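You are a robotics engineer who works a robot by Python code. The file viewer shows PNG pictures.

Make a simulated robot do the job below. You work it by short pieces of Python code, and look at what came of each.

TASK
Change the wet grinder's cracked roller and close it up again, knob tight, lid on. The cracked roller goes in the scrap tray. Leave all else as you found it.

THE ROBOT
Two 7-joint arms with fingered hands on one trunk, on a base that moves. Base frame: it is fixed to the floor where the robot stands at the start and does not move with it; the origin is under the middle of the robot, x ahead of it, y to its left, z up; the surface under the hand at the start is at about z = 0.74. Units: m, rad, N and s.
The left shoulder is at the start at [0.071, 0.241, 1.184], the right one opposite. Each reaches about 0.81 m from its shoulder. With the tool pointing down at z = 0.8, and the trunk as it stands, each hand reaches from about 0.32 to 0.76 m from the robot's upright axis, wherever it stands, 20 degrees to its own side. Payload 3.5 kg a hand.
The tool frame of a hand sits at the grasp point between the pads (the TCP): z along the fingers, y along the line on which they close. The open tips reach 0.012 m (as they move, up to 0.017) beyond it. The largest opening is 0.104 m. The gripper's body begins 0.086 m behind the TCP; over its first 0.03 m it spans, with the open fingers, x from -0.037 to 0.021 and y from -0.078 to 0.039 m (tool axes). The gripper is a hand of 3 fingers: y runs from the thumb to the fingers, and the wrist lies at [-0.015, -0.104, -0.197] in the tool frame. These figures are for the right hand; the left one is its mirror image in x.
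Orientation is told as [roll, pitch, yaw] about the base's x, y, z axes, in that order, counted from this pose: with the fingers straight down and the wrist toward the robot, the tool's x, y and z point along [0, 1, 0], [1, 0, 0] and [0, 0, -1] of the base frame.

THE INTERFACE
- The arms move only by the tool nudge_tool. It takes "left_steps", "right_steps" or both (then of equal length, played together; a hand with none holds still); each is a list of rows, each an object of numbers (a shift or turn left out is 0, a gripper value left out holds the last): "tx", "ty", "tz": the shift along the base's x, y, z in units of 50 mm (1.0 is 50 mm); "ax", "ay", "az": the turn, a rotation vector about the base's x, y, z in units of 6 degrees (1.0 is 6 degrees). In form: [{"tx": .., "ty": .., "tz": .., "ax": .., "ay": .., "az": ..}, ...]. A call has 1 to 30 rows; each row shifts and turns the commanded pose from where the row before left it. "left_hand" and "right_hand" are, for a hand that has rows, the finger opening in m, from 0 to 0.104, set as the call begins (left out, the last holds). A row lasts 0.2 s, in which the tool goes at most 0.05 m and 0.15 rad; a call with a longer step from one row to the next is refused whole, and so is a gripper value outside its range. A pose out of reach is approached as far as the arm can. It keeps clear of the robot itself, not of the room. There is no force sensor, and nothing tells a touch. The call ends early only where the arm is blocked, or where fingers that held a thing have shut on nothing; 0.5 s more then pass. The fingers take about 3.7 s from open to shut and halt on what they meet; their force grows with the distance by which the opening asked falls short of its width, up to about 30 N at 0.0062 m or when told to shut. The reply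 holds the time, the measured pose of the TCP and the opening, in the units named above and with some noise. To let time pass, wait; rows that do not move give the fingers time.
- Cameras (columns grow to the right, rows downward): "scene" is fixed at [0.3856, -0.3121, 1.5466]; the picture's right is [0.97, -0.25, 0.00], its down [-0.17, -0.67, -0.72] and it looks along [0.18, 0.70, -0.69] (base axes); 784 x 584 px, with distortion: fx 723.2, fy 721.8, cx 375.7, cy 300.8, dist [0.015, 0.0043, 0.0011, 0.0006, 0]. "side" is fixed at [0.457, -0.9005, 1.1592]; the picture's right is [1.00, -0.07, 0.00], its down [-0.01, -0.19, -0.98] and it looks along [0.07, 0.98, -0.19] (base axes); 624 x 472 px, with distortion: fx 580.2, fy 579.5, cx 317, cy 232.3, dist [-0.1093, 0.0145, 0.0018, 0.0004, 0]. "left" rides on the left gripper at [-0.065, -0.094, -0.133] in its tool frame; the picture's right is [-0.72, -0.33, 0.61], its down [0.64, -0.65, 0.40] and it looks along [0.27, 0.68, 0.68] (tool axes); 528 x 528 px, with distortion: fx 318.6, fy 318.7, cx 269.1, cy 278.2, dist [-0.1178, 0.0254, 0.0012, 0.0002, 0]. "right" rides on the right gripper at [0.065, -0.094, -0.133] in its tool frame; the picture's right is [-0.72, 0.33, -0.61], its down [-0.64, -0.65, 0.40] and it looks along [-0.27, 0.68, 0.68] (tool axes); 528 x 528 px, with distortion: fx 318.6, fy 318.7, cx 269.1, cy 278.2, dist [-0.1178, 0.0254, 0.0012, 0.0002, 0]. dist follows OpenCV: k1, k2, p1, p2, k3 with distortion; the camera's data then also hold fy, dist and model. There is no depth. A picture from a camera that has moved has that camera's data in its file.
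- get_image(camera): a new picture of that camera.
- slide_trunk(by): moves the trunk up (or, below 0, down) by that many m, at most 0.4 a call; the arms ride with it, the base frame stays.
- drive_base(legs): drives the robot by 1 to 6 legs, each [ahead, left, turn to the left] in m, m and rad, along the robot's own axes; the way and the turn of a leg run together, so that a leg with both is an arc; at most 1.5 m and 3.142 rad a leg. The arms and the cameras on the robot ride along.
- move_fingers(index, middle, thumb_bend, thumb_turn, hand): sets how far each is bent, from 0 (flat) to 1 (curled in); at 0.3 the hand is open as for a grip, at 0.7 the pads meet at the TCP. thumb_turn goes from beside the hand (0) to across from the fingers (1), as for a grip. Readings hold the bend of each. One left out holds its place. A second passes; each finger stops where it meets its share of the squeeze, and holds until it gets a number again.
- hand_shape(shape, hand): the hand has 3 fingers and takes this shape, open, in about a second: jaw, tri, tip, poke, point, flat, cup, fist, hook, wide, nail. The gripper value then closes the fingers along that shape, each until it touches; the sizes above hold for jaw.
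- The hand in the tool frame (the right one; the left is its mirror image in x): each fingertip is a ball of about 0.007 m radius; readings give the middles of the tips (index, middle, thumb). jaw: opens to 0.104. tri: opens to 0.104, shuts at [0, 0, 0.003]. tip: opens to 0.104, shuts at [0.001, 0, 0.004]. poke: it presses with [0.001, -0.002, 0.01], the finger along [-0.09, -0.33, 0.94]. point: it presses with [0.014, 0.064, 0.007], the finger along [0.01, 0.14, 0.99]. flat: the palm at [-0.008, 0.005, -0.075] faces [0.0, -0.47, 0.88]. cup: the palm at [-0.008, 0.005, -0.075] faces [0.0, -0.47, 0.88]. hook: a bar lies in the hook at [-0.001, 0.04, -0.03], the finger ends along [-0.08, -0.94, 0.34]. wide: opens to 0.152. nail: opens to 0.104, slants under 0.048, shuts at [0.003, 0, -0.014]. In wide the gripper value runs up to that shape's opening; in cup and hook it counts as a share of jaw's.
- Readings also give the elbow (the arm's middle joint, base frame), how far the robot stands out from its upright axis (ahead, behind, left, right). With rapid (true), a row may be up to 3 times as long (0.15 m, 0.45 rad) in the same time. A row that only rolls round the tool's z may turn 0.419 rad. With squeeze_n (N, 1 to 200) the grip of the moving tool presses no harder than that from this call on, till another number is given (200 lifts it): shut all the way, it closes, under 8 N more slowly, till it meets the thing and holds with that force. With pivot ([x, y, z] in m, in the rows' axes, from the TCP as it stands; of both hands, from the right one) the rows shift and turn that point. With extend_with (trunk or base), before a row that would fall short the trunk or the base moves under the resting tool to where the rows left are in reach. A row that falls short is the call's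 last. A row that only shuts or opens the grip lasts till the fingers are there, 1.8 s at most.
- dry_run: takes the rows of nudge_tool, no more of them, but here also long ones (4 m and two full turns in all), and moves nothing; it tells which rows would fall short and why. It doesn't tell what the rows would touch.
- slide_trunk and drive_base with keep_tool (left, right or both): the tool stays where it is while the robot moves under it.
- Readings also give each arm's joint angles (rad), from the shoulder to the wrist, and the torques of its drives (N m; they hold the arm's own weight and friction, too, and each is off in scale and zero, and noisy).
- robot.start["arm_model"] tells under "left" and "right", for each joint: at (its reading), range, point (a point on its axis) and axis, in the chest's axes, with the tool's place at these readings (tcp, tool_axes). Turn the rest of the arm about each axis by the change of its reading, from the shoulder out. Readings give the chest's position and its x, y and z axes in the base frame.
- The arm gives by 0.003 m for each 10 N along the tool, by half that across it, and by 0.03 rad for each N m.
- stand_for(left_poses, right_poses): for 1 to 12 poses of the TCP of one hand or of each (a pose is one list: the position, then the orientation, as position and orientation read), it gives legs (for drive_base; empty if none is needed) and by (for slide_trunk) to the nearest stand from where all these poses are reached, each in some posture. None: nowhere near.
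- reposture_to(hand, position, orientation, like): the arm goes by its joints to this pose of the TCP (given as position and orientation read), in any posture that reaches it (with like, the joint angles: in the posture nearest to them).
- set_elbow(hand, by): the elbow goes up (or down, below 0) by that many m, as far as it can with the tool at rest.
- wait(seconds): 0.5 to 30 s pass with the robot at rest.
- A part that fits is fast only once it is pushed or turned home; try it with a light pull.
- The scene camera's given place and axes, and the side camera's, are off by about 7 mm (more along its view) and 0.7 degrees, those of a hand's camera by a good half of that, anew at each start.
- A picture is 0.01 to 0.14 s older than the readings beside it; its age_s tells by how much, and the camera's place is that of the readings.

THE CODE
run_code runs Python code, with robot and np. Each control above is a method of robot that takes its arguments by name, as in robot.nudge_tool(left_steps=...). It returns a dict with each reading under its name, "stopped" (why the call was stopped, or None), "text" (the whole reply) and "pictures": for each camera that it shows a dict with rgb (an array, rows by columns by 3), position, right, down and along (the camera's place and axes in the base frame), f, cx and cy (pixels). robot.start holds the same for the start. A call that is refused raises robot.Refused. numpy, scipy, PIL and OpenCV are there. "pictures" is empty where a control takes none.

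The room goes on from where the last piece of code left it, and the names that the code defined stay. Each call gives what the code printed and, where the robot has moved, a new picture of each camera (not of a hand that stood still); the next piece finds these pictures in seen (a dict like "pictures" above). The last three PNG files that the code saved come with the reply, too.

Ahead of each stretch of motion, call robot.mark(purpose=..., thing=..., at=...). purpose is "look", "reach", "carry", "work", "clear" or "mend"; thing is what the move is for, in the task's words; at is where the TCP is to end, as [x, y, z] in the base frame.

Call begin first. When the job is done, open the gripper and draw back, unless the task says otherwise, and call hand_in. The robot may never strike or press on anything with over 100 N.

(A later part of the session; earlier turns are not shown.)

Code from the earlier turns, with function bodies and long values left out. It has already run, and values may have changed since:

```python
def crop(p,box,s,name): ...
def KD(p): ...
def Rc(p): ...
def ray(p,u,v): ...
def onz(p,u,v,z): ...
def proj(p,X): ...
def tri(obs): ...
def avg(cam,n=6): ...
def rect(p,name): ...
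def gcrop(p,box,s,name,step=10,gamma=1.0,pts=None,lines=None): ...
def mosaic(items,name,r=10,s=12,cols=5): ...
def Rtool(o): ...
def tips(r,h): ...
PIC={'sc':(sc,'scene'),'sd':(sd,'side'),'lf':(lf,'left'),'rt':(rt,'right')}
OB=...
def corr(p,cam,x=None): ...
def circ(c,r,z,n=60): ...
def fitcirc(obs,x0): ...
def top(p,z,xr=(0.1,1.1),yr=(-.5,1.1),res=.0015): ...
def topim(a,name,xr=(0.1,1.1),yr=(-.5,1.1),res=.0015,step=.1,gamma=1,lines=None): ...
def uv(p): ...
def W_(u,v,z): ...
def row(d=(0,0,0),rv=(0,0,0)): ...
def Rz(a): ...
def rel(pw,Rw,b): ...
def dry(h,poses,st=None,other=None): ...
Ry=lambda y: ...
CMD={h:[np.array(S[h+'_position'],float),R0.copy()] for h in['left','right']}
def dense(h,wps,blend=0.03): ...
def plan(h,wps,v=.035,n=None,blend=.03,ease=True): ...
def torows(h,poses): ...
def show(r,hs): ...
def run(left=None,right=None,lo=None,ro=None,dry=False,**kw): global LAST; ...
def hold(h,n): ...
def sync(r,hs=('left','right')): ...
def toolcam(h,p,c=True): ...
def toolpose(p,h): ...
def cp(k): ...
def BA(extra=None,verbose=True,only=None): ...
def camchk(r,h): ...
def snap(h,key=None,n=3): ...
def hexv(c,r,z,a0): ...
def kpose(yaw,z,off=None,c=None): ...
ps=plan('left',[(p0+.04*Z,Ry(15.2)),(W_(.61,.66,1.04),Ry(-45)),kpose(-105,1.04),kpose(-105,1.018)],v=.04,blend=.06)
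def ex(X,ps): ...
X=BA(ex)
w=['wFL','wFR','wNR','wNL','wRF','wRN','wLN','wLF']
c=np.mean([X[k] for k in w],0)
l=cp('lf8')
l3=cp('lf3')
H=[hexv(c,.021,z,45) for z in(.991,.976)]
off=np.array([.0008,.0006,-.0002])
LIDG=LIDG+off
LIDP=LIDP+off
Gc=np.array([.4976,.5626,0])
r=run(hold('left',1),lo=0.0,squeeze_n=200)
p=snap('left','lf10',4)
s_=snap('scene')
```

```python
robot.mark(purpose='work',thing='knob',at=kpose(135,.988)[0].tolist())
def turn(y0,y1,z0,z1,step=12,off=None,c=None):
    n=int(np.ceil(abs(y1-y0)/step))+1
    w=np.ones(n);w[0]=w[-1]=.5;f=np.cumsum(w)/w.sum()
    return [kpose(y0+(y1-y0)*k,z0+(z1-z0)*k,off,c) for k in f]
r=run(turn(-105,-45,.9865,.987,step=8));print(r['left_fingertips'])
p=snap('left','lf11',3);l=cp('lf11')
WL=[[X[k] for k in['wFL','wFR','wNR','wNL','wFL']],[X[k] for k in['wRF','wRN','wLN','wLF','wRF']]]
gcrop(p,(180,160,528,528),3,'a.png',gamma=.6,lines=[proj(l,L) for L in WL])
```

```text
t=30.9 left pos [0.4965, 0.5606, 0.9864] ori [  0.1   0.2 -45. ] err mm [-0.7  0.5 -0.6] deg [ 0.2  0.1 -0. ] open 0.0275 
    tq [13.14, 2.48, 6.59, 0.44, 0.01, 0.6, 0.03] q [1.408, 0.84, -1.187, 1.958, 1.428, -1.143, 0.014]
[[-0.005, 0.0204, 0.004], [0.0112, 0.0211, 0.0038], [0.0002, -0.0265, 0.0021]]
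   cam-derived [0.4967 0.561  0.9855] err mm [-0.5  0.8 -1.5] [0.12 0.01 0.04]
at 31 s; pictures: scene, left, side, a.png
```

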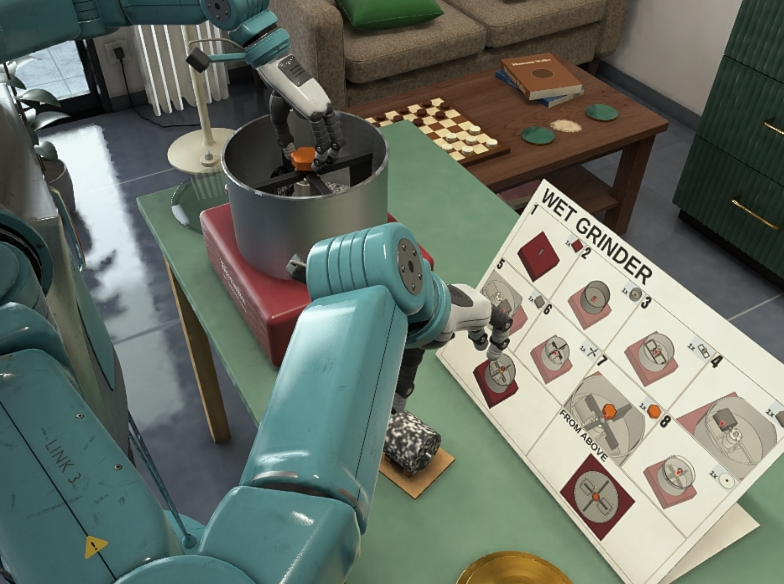

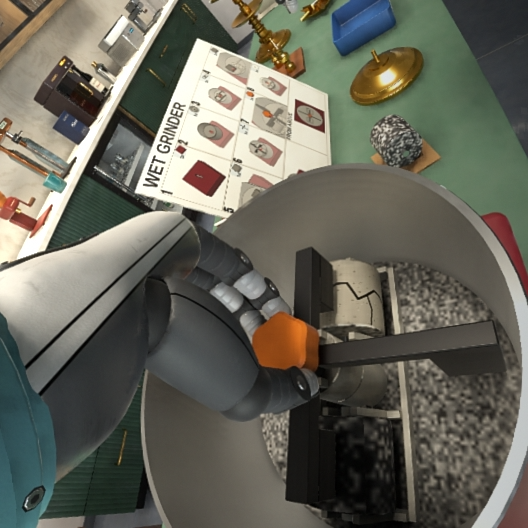

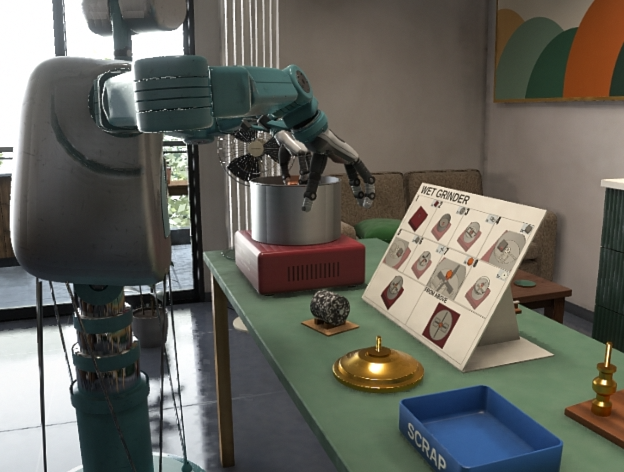

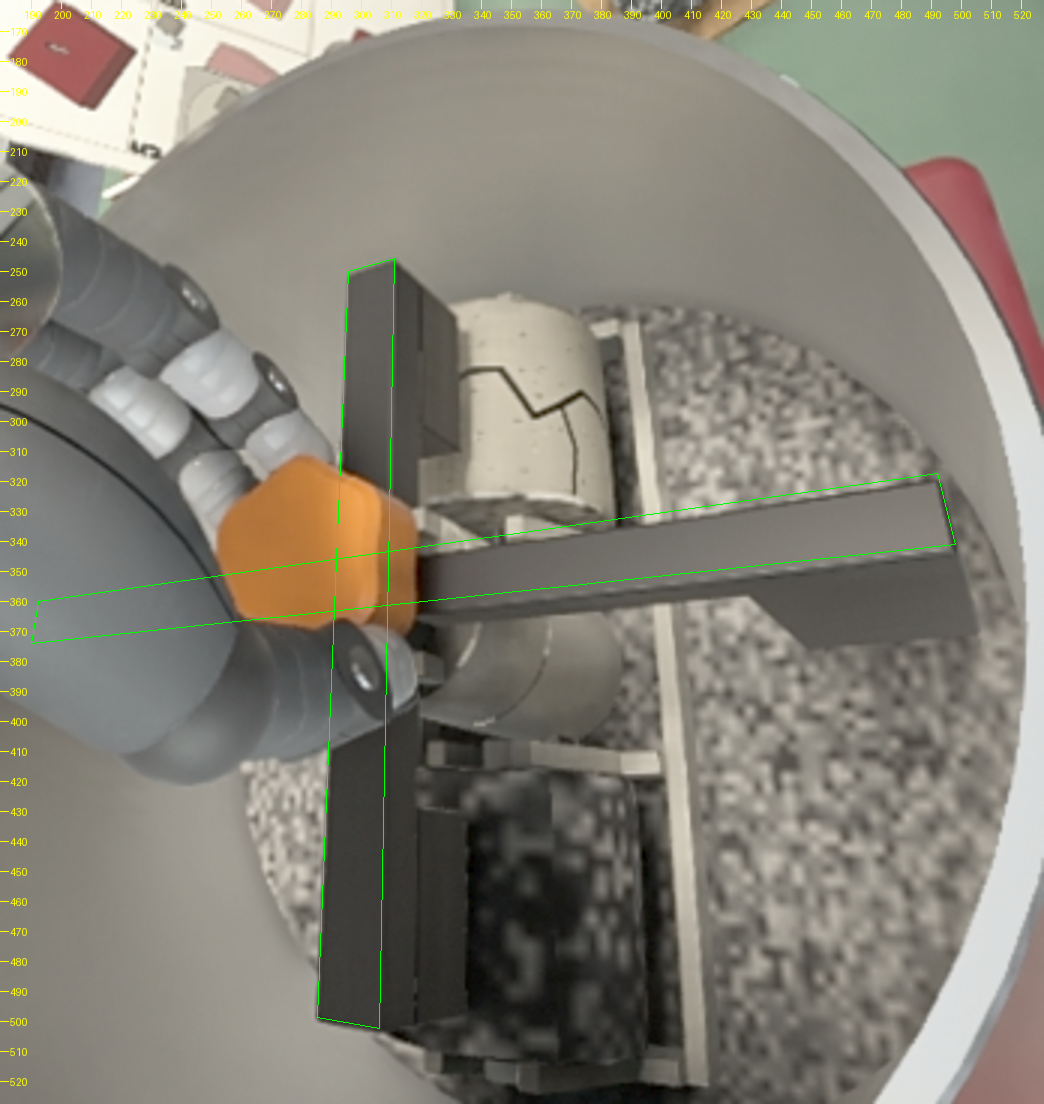

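```python
ps=turn(-45,135,.987,.989,step=12)
run(ps,dry=True)
r=run(ps);print(r['left_fingertips'])
p=snap('left','lf12',4);l=cp('lf12')
gcrop(p,(180,160,528,528),3,'a.png',gamma=.6,lines=[proj(l,L) for L in WL])
s_=snap('scene');d_=snap('side')
crop(np.hstack([PIC['sdK'][0]['rgb'][160:195,275:315],d_['rgb'][160:195,275:315]]),(0,0,80,35),14,'b.png')
crop(np.hstack([PIC['scK'][0]['rgb'][125:195,275:335],s_['rgb'][125:195,275:335]]),(0,0,120,70),10,'c.png')
```

```text
16 rows: ['every row is in reach']
t=34.7 left pos [0.4977, 0.5658, 0.9869] ori [ -0.1   0.1 135. ] err mm [-0.3  0.7 -2.1] deg [-0.  -0.1  0. ] open 0.0264 
    tq [15.73, 3.0, 2.85, -3.26, -0.37, -1.24, 0.11] q [2.182, -0.005, -2.344, 1.297, 2.239, -1.709, 3.014]
[[-0.0061, 0.0199, 0.0039], [0.0101, 0.0208, 0.0043], [0.0002, -0.0265, 0.0021]]
   cam-derived [0.4984 0.5666 0.988 ] err mm [ 0.4  1.5 -1. ] [ 0.03 -0.05 -0.01]
at 35 s; pictures: scene, left, side, a.png, b.png, c.png
```

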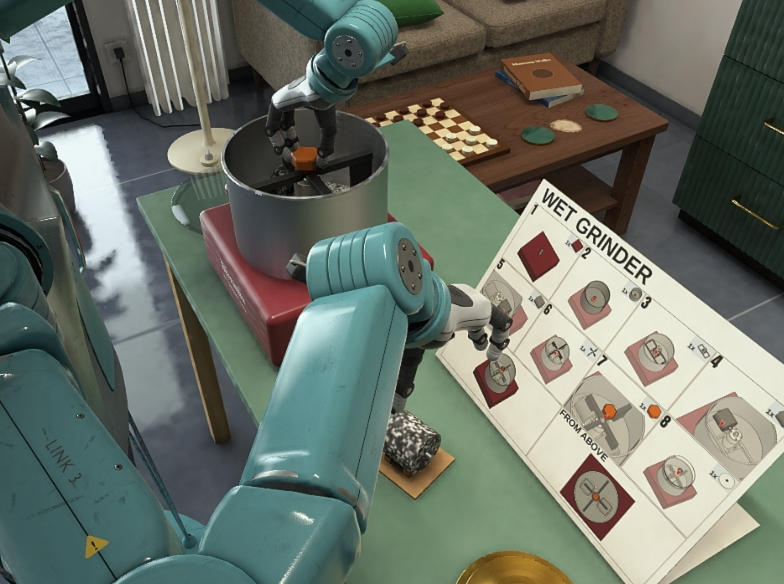

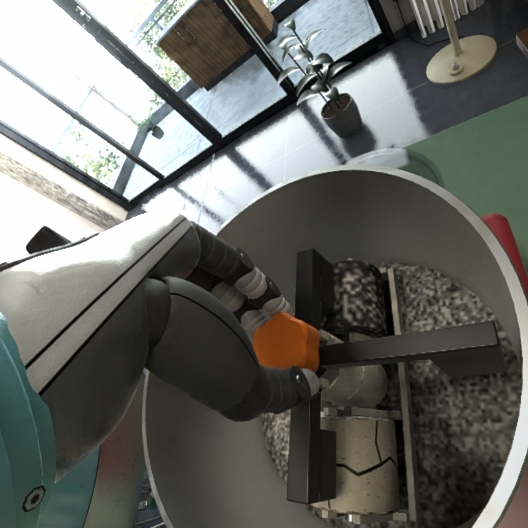

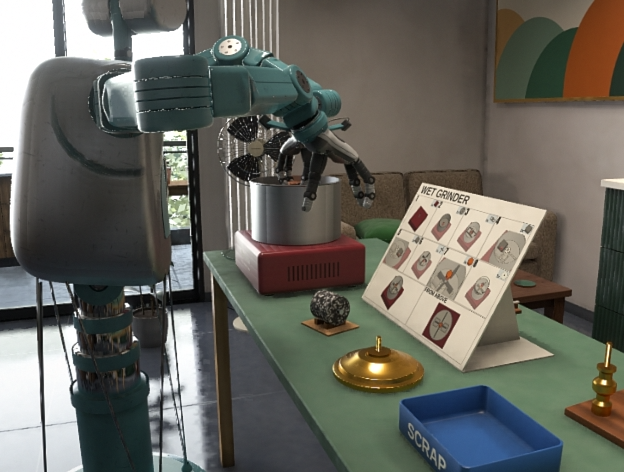

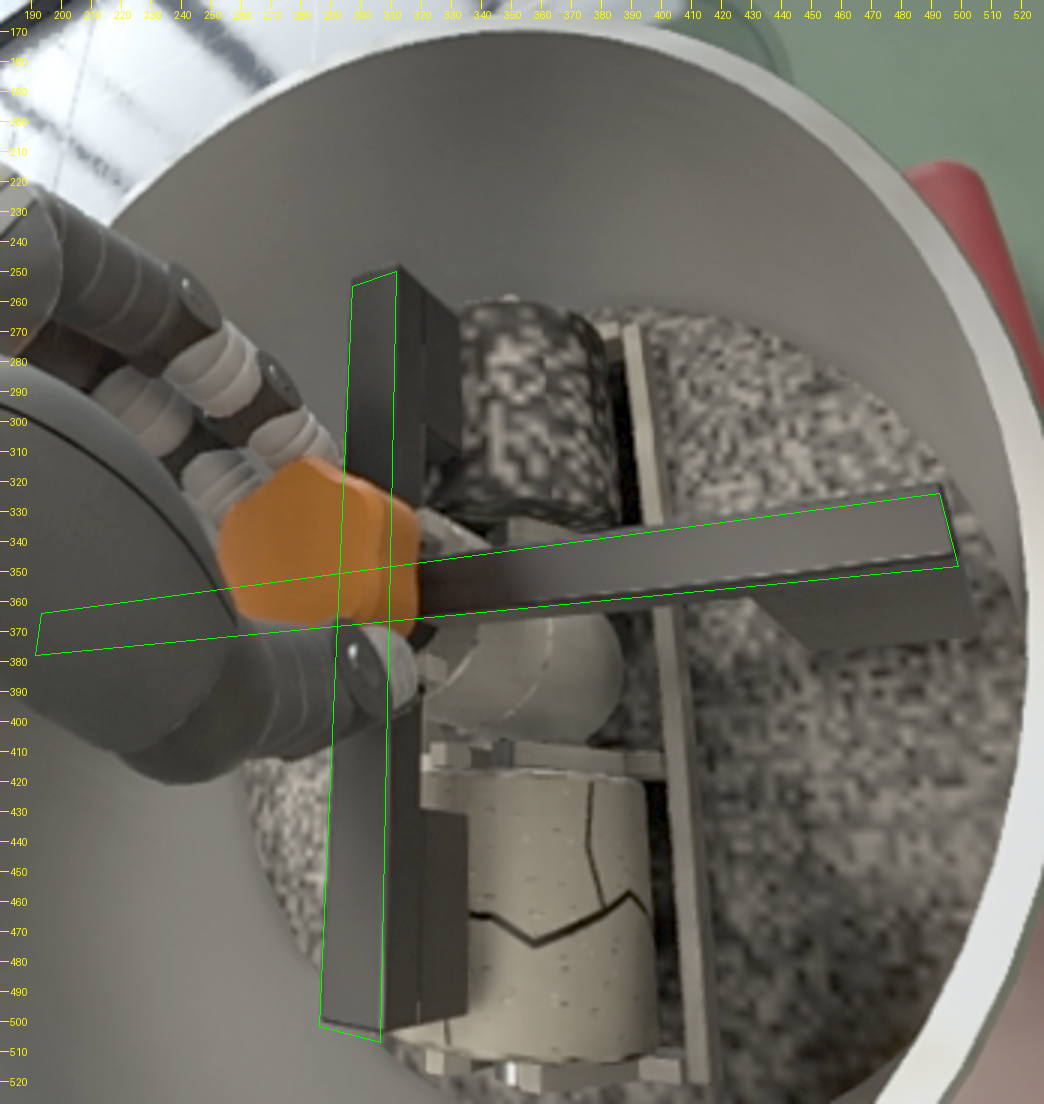

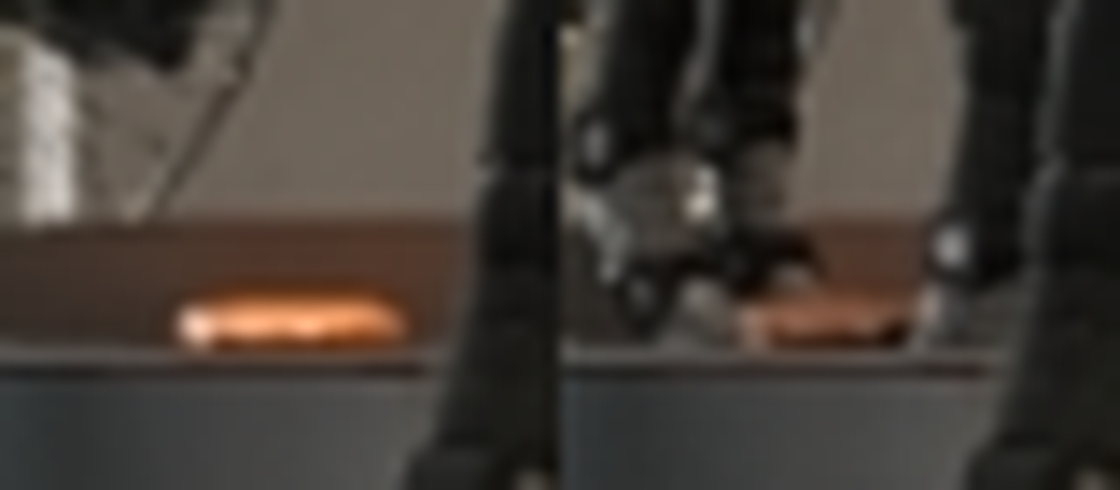

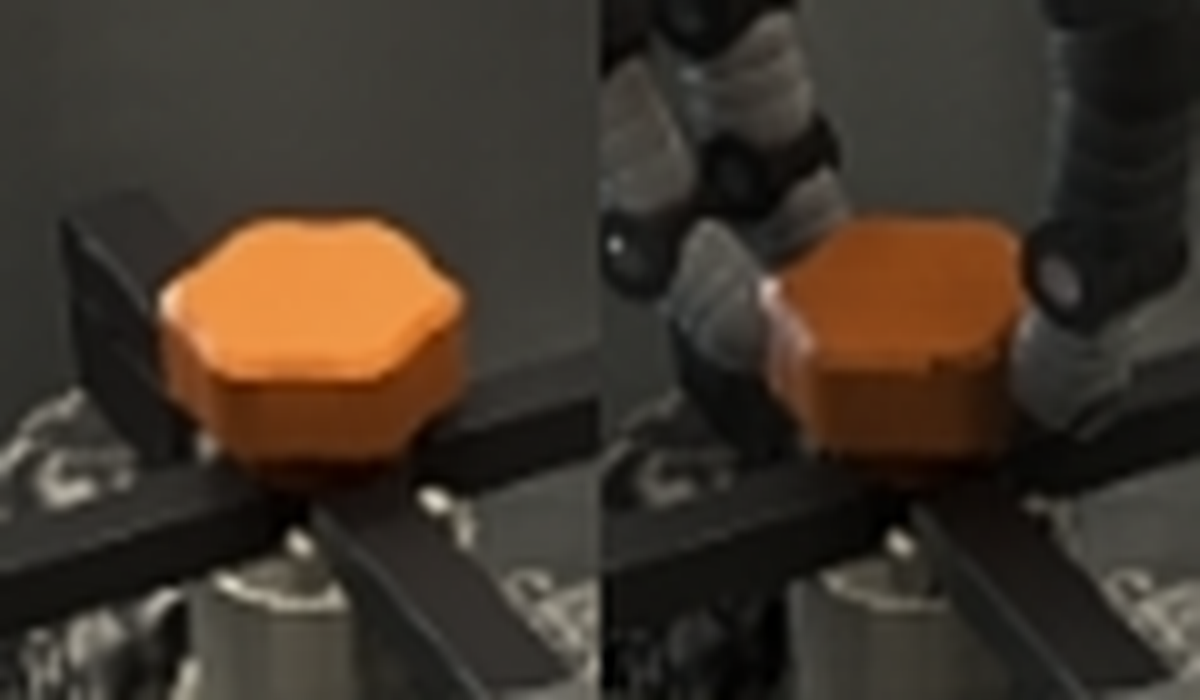

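```python
s0=s_
r=run([kpose(135,.991),kpose(135,.993)]);print(r['left_fingertips'])
p=snap('left','lf13',3);s_=snap('scene')
crop(np.hstack([s0['rgb'][125:195,275:335],s_['rgb'][125:195,275:335]]),(0,0,120,70),10,'c.png')
crop(np.hstack([PIC['lf12'][0]['rgb'][290:410,230:350],p['rgb'][290:410,230:350]]),(0,0,240,120),6,'b.png')
```

```text
t=35.6 left pos [0.4974, 0.5646, 0.9883] ori [  0.1   0.  134.9] err mm [-0.6 -0.5 -4.7] deg [-0.   0.  -0.1] open 0.0261 
    tq [20.04, 3.58, 3.0, -5.2, -0.95, -2.02, 0.2] q [2.182, -0.002, -2.339, 1.299, 2.238, -1.712, 3.012]
[[-0.0083, 0.0206, 0.0039], [0.0101, 0.0208, 0.0043], [-0.0003, -0.0255, 0.0027]]
   cam-derived [0.4982 0.5663 0.9886] err mm [ 0.2  1.2 -4.4] [-0.02  0.1  -0.13]
at 36 s; pictures: scene, side, c.png, b.png
```

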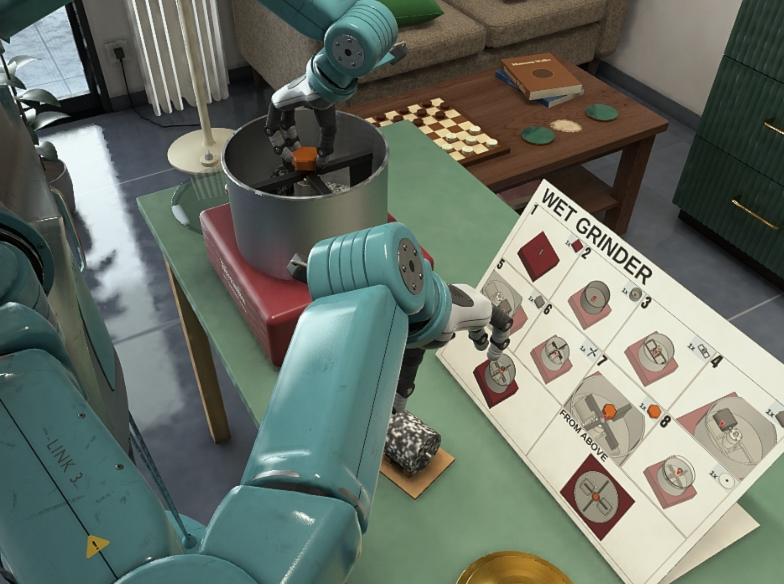

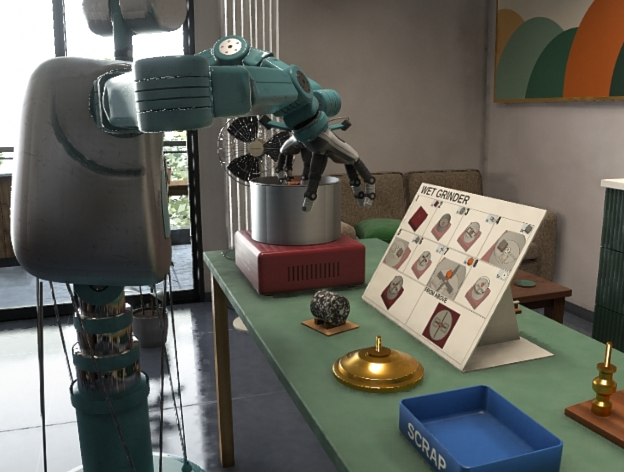

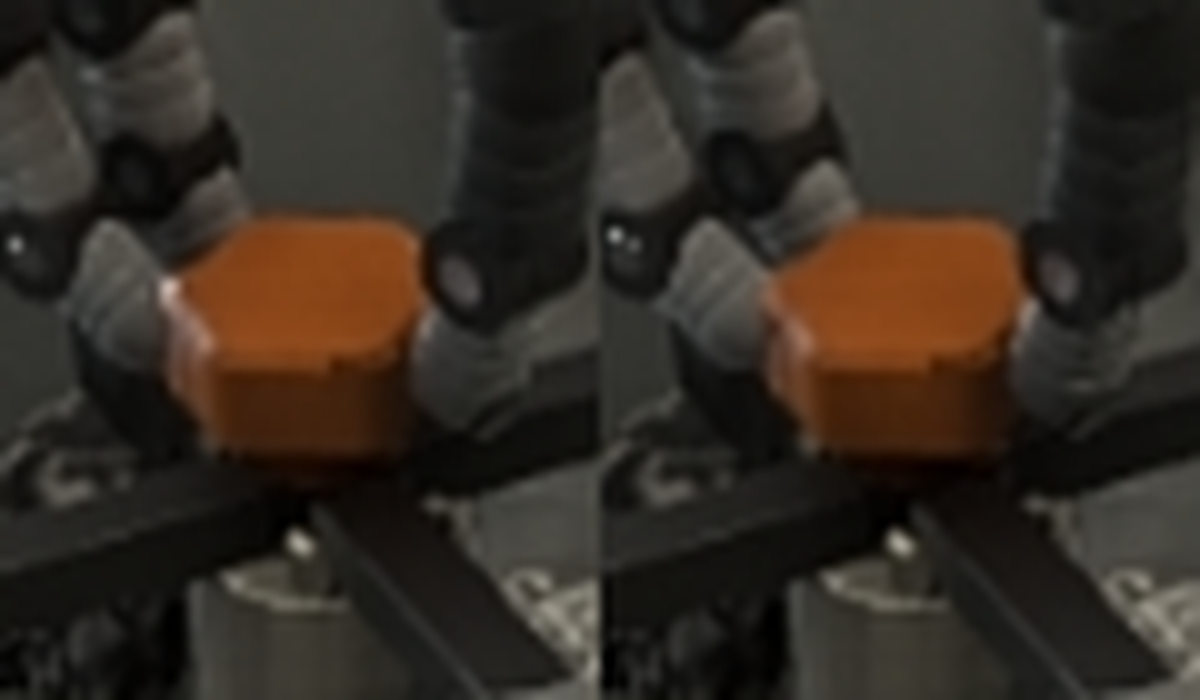

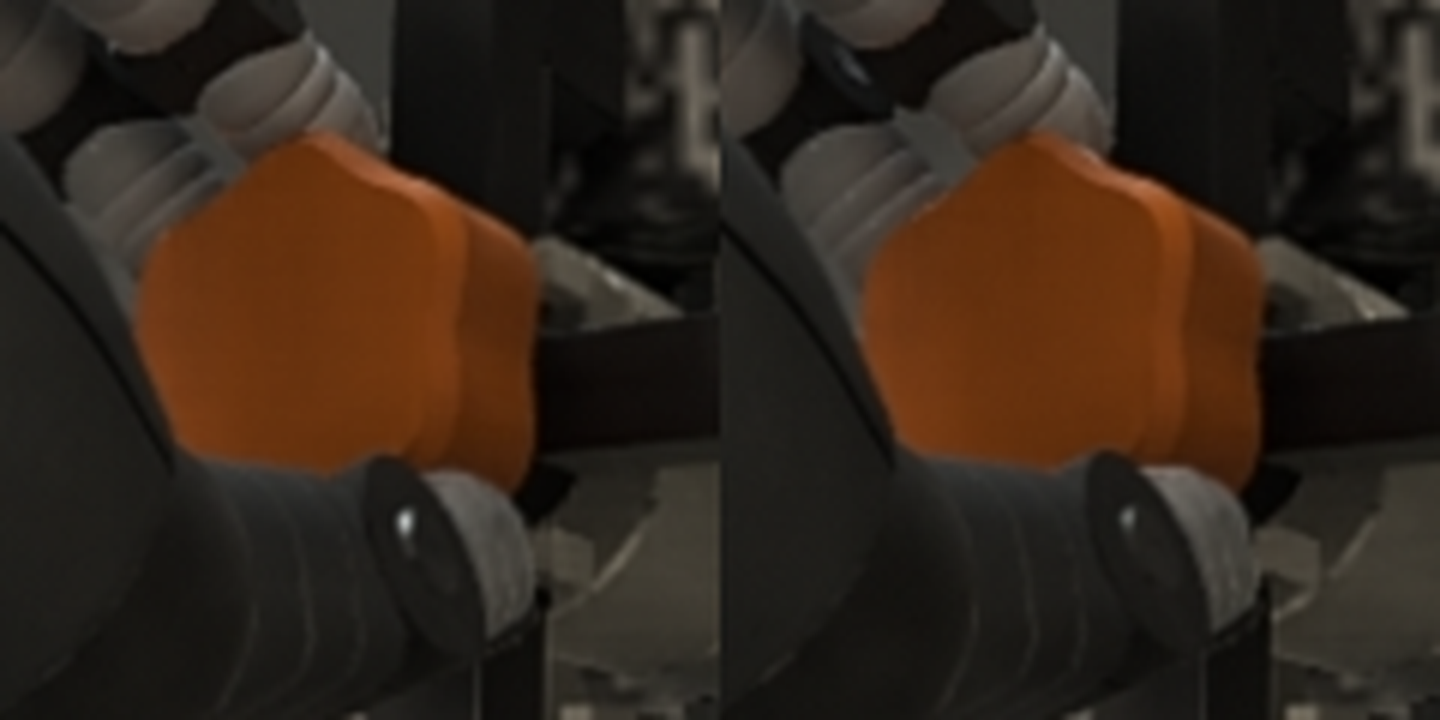

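```python
ps=[kpose(135,.989)]*5+turn(135,-105,.989,.9875,step=16)
r=run(ps,lo=.054)
p=snap('left','lf14',3)
r=run(hold('left',1),lo=0.0);print(r['left_fingertips'])
p=snap('left','lf15',3)
if not r['stopped'] and r['left_opening']>.02:
    r=run(turn(-105,15,.9875,.9905,step=12));print(r['left_fingertips'])
    p=snap('left','lf16',3)
crop(np.hstack([PIC[k][0]['rgb'][290:410,230:350] for k in['lf9','lf14','lf15','lf16']]),(0,0,480,120),3.3,'b.png')
s_=snap('scene')
crop(np.hstack([s0['rgb'][125:195,275:335],s_['rgb'][125:195,275:335]]),(0,0,120,70),10,'c.png')
```

```text
t=40.2 left pos [0.4967, 0.5609, 0.9883] ori [  -0.1   -0.4 -105.1] err mm [ 1.4 -0.8  0.8] deg [-0.4  0.2 -0.1] open 0.0538 
    tq [13.74, 0.71, 5.21, -0.58, 0.59, -0.19, 0.04] q [1.805, 0.614, -1.712, 1.429, 2.299, -1.34, -1.393]
   cam-derived [0.4948 0.5627 0.9879] err mm [-0.5  1.1  0.4] [-0.32  0.03  0.03]
t=41.9 left pos [0.4941, 0.5622, 0.9871] ori [   0.    -0.2 -104.7] err mm [-1.2  0.5 -0.4] deg [-0.2  0.   0.3] open 0.0267 
    tq [14.31, 0.49, 5.71, 0.13, 0.92, 0.04, 0.03] q [1.806, 0.616, -1.714, 1.433, 2.295, -1.337, -1.388]
[[-0.0072, 0.019, 0.0038], [0.0115, 0.0208, 0.0038], [-0.0011, -0.0252, 0.0029]]
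   cam-derived [0.4956 0.5622 0.9879] err mm [0.3 0.5 0.4] [-0.15 -0.05  0.36]
t=44.5 left pos [0.4993, 0.5598, 0.9886] ori [-0.1 -0.1 14.8] err mm [-0.3 -1.3 -1.9] deg [-0.1 -0.1 -0.2] open 0.0262 
    tq [13.58, 0.99, 6.49, -2.23, -0.91, -0.44, 0.14] q [2.176, 0.609, -2.089, 2.164, 1.059, -1.159, 1.698]
[[-0.0072, 0.019, 0.0038], [0.0115, 0.0208, 0.0038], [-0.0011, -0.0252, 0.0029]]
   cam-derived [0.4998 0.5608 0.9892] err mm [ 0.2 -0.3 -1.3] [-0.08 -0.13 -0.13]
at 44 s; pictures: scene, left, side, b.png, c.png
```

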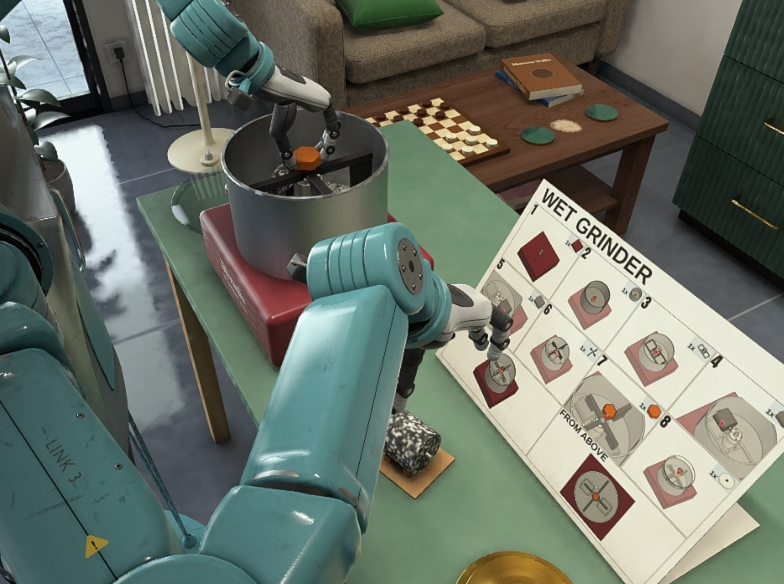

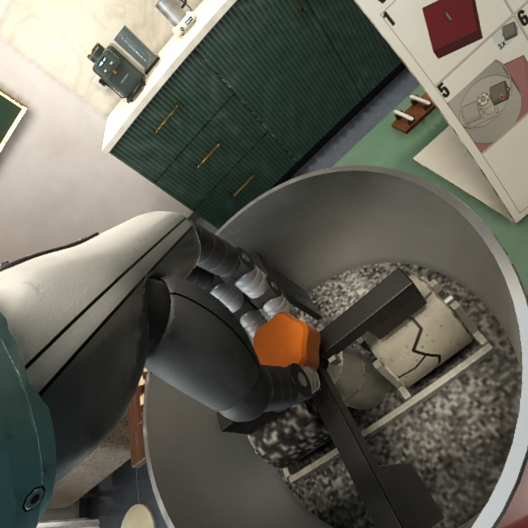

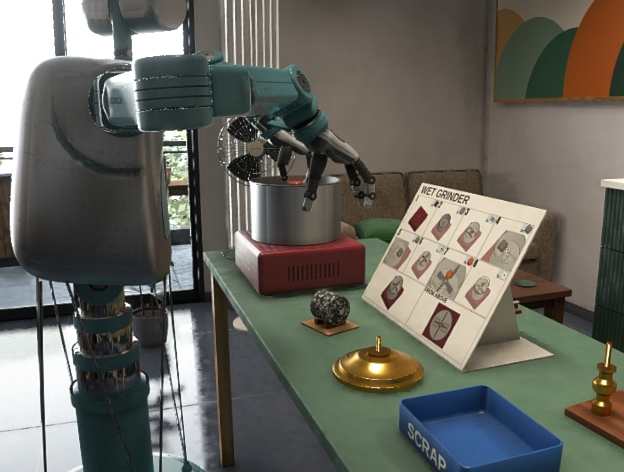

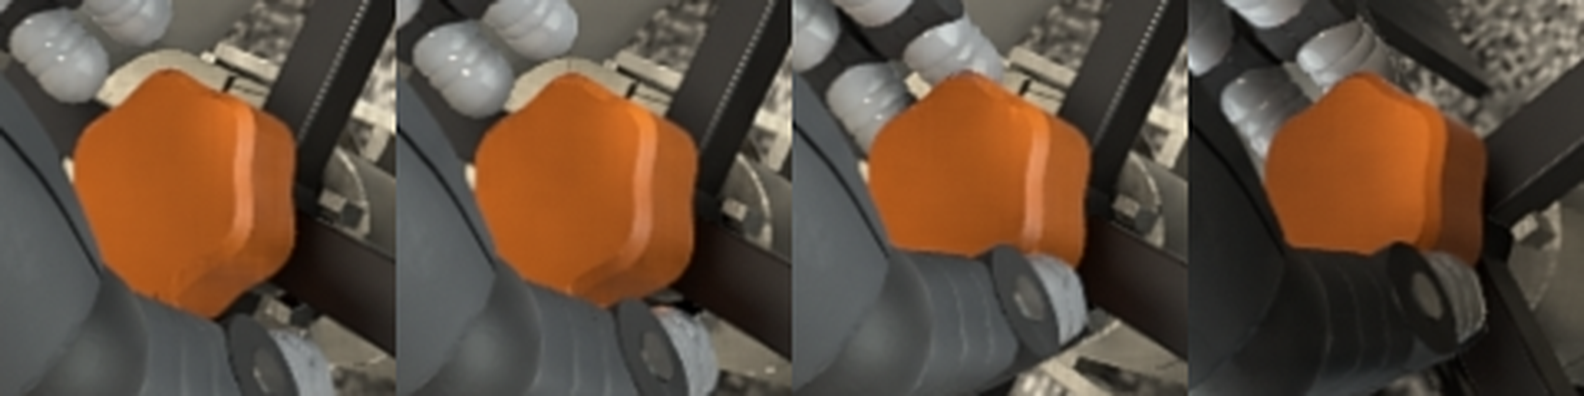

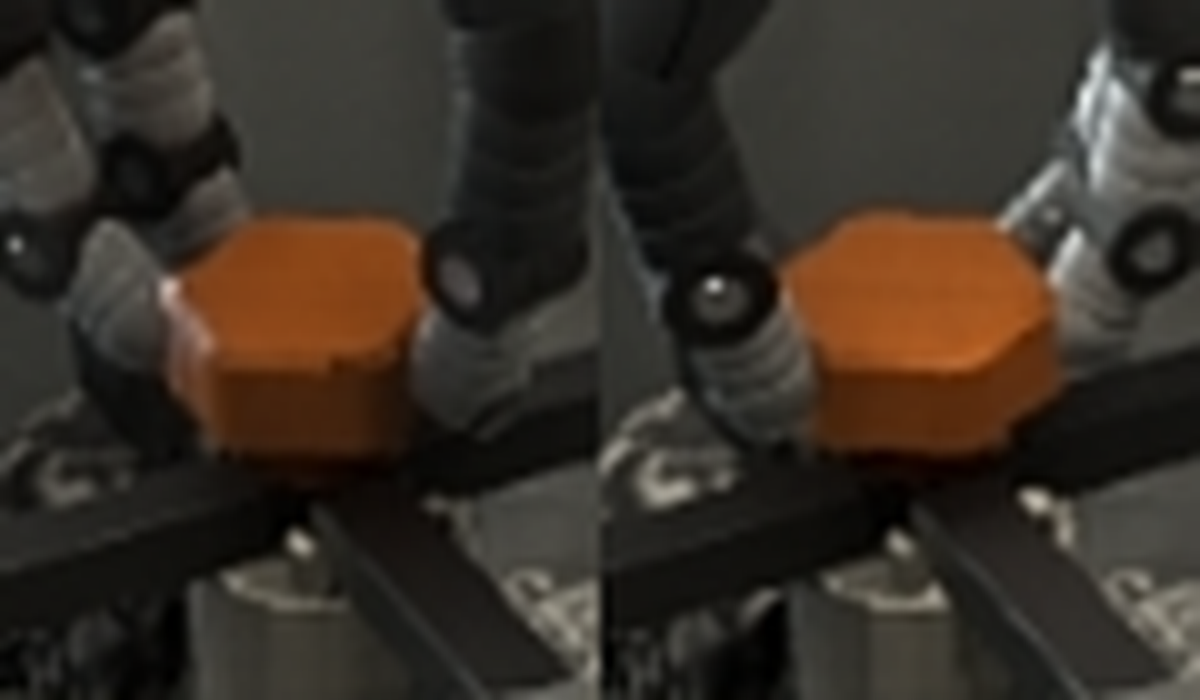

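```python
r=run(turn(15,135,.9905,.992,step=12));print(r['left_fingertips'])
p=snap('left','lf17',3)
s_=snap('scene')
crop(np.hstack([s0['rgb'][125:195,275:335],s_['rgb'][125:195,275:335]]),(0,0,120,70),10,'c.png')
```

```text
t=47.0 left pos [0.4986, 0.566, 0.9884] ori [  0.1   0.1 135. ] err mm [ 0.6  0.9 -3.6] deg [-0.1 -0.   0. ] open 0.0259 
    tq [17.1, 2.99, 3.08, -3.93, -0.39, -1.45, 0.15] q [2.192, -0.002, -2.344, 1.302, 2.246, -1.709, 3.012]
[[-0.0072, 0.019, 0.0038], [0.0115, 0.0208, 0.0038], [-0.0011, -0.0252, 0.0029]]
   cam-derived [0.4987 0.5645 0.9893] err mm [ 0.8 -0.5 -2.7] [-0.18 -0.07  0.12]
at 47 s; pictures: scene, left, side, c.png
```

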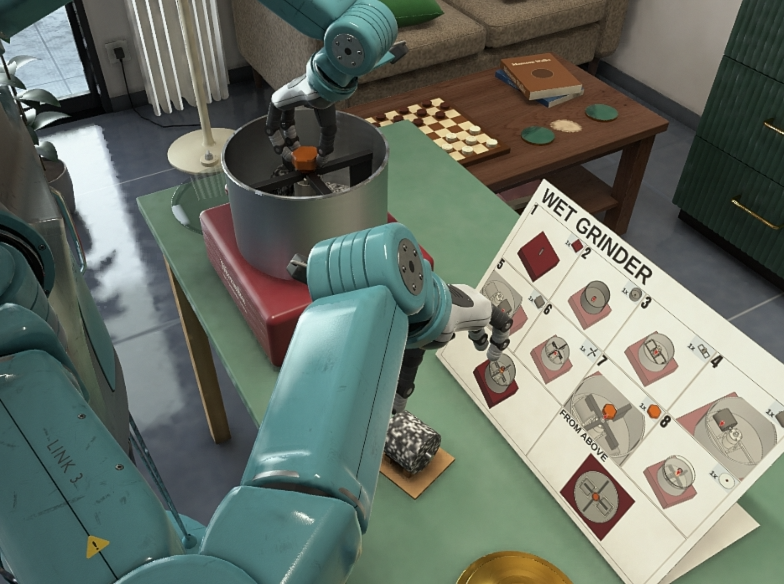

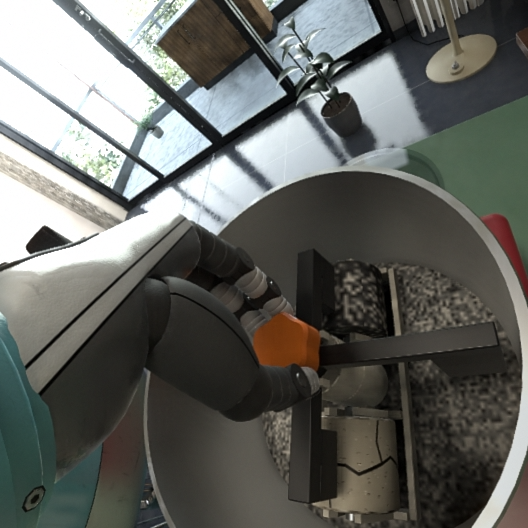

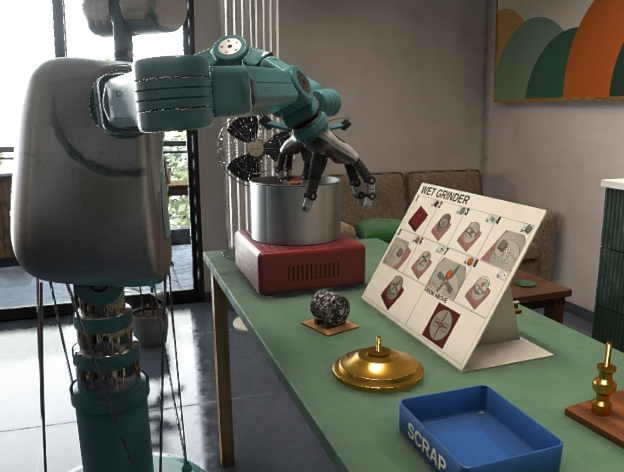

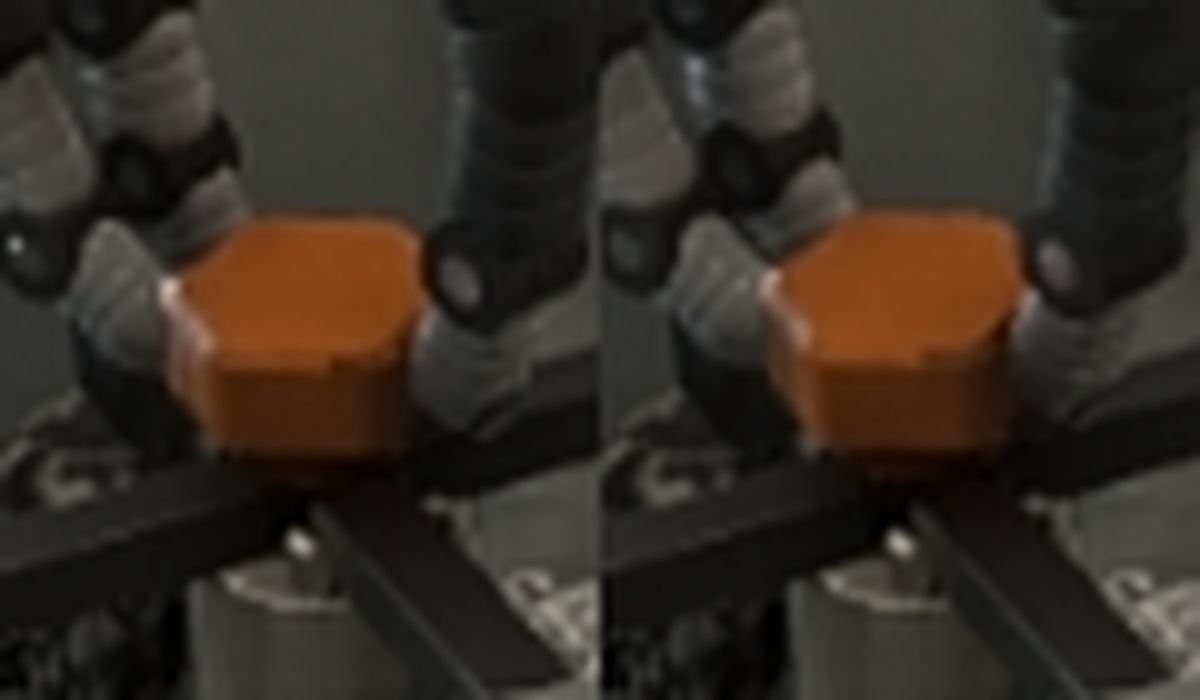

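```python
ps=[kpose(135,.9895)]*5+turn(135,-105,.9895,.9885,step=16)
r=run(ps,lo=.054)
r=run(hold('left',1),lo=0.0);print(r['left_fingertips'])
p=snap('left','lf18',3)
if not r['stopped'] and r['left_opening']>.02:
    r=run(turn(-105,15,.9885,.9925,step=12));print(r['left_fingertips'])
    p=snap('left','lf19',3)
crop(np.hstack([PIC[k][0]['rgb'][290:410,230:350] for k in['lf15','lf18','lf16','lf19']]),(0,0,480,120),3.3,'b.png')
s_=snap('scene')
crop(np.hstack([s0['rgb'][125:195,275:335],s_['rgb'][125:195,275:335]]),(0,0,120,70),10,'c.png')
```

```text
t=51.7 left pos [0.4931, 0.561, 0.989] ori [   0.    -0.1 -105.1] err mm [-2.2 -0.7  0.5] deg [-0.1  0.  -0.1] open 0.0534 
    tq [13.94, 0.63, 4.89, -0.44, 0.61, -0.17, 0.12] q [1.803, 0.614, -1.707, 1.435, 2.292, -1.342, -1.389]
t=53.3 left pos [0.4939, 0.5622, 0.9884] ori [  -0.1    0.  -104.9] err mm [-1.4  0.5 -0.1] deg [0.  0.1 0.1] open 0.028 
    tq [14.31, 1.27, 5.41, -0.36, 0.65, 0.07, 0.05] q [1.805, 0.616, -1.709, 1.436, 2.29, -1.34, -1.386]
[[-0.0058, 0.0203, 0.004], [0.0113, 0.021, 0.0039], [0.0, -0.0259, 0.0026]]
   cam-derived [0.4935 0.5623 0.989 ] err mm [-1.8  0.7  0.5] [-0.04 -0.03  0.23]
t=55.9 left pos [0.4996, 0.5603, 0.9885] ori [-0.2  0.1 15.1] err mm [ 0.  -0.8 -4. ] deg [-0.2  0.1  0.1] open 0.0244 
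    tq [14.49, 2.16, 6.38, -2.61, -1.09, -0.77, 0.1] q [2.176, 0.609, -2.084, 2.161, 1.07, -1.161, 1.695]
[[-0.0066, 0.02, 0.0038], [0.0128, 0.0215, 0.0051], [0.0, -0.025, 0.0036]]
   cam-derived [0.499  0.5607 0.9893] err mm [-0.5 -0.4 -3.2] [-0.15  0.01  0.07]
at 56 s; pictures: scene, left, side, b.png, c.png
```

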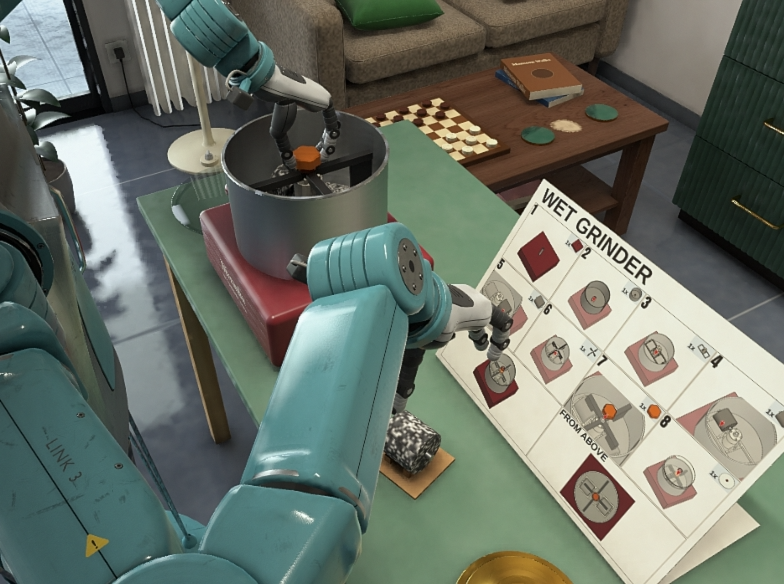

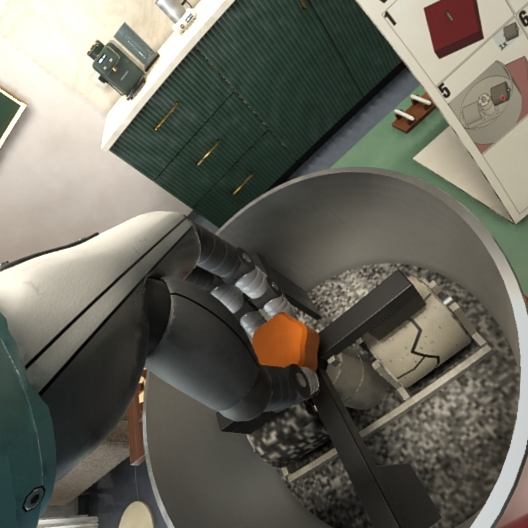

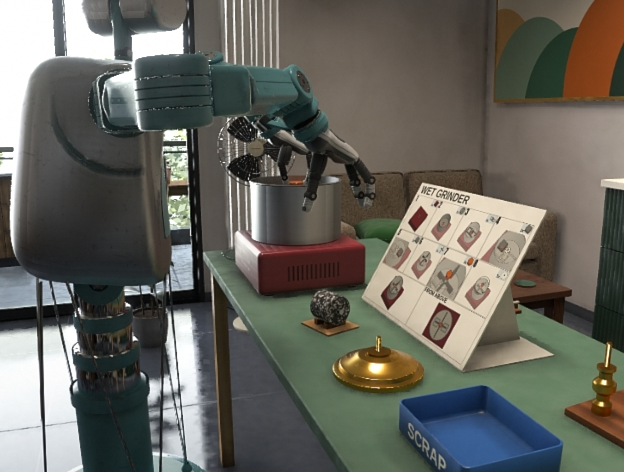

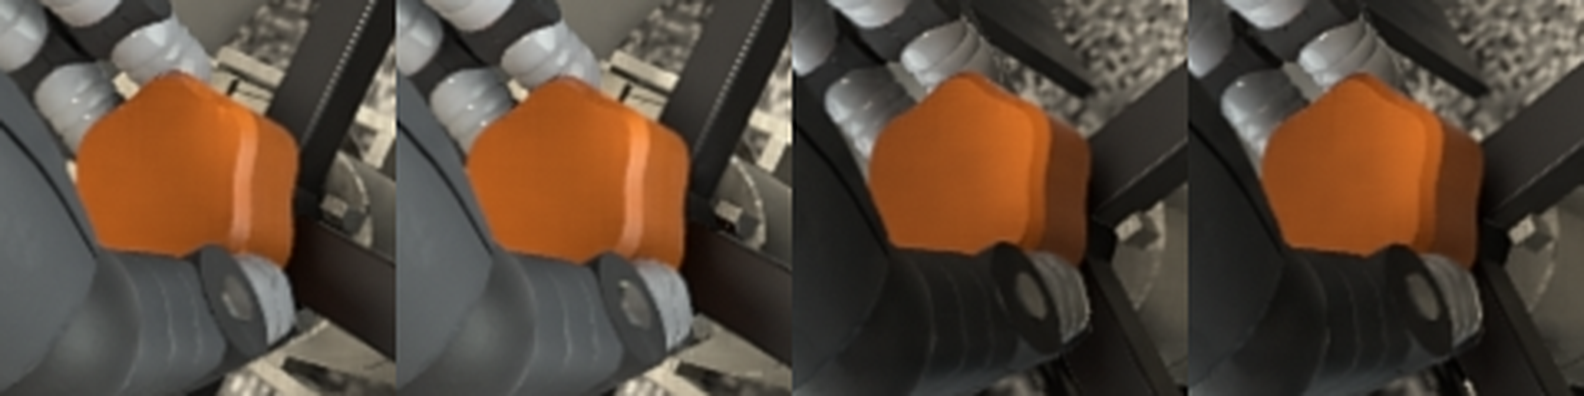

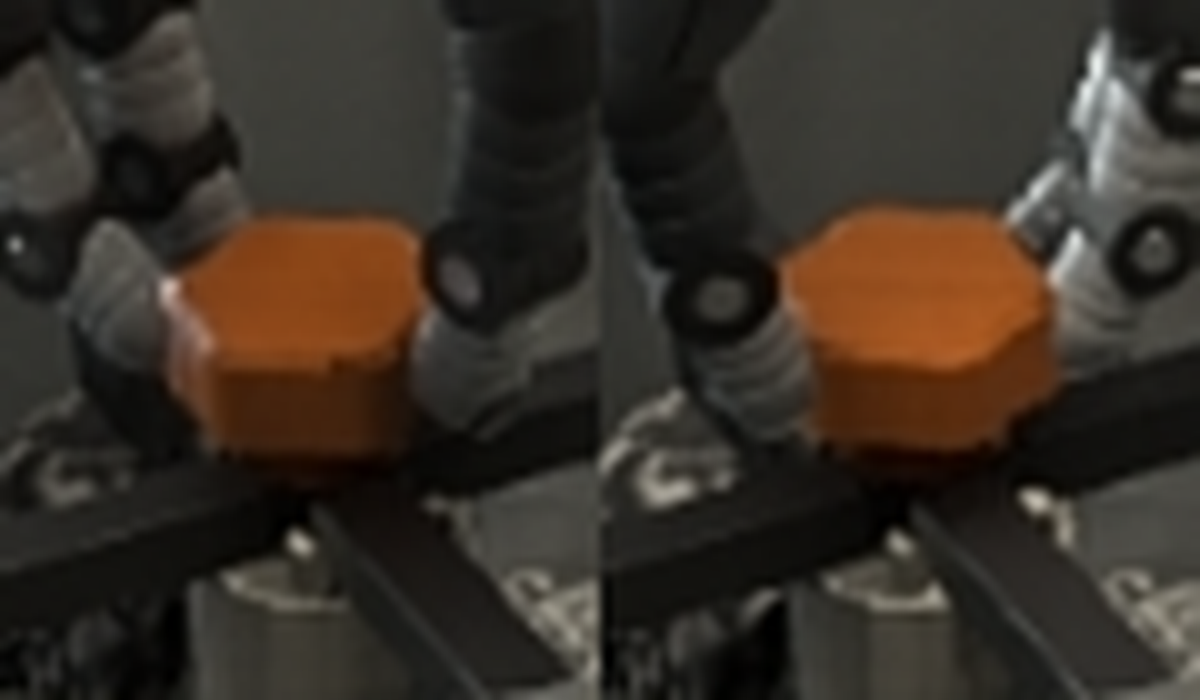

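```python
r=run(turn(15,135,.9925,.993,step=12));print(r['left_fingertips'])
p=snap('left','lf20',3)
s_=snap('scene')
crop(np.hstack([s0['rgb'][125:195,275:335],s_['rgb'][125:195,275:335]]),(0,0,120,70),10,'c.png')
```

```text
t=58.5 left pos [0.4975, 0.5654, 0.9901] ori [ -0.4   0.  135.3] err mm [-0.5  0.3 -2.9] deg [ 0.3 -0.3  0.3] open 0.0238 
    tq [17.59, 2.33, 4.12, -3.12, 0.46, -1.39, 0.08] q [2.178, 0.0, -2.332, 1.3, 2.231, -1.716, 3.03]
[[-0.0066, 0.02, 0.0038], [0.0103, 0.0212, 0.0049], [-0.0009, -0.025, 0.0032]]
   cam-derived [0.4997 0.5649 0.9895] err mm [ 1.7 -0.2 -3.5] [ 0.18 -0.32  0.43]
at 59 s; pictures: scene, left, side, c.png
```

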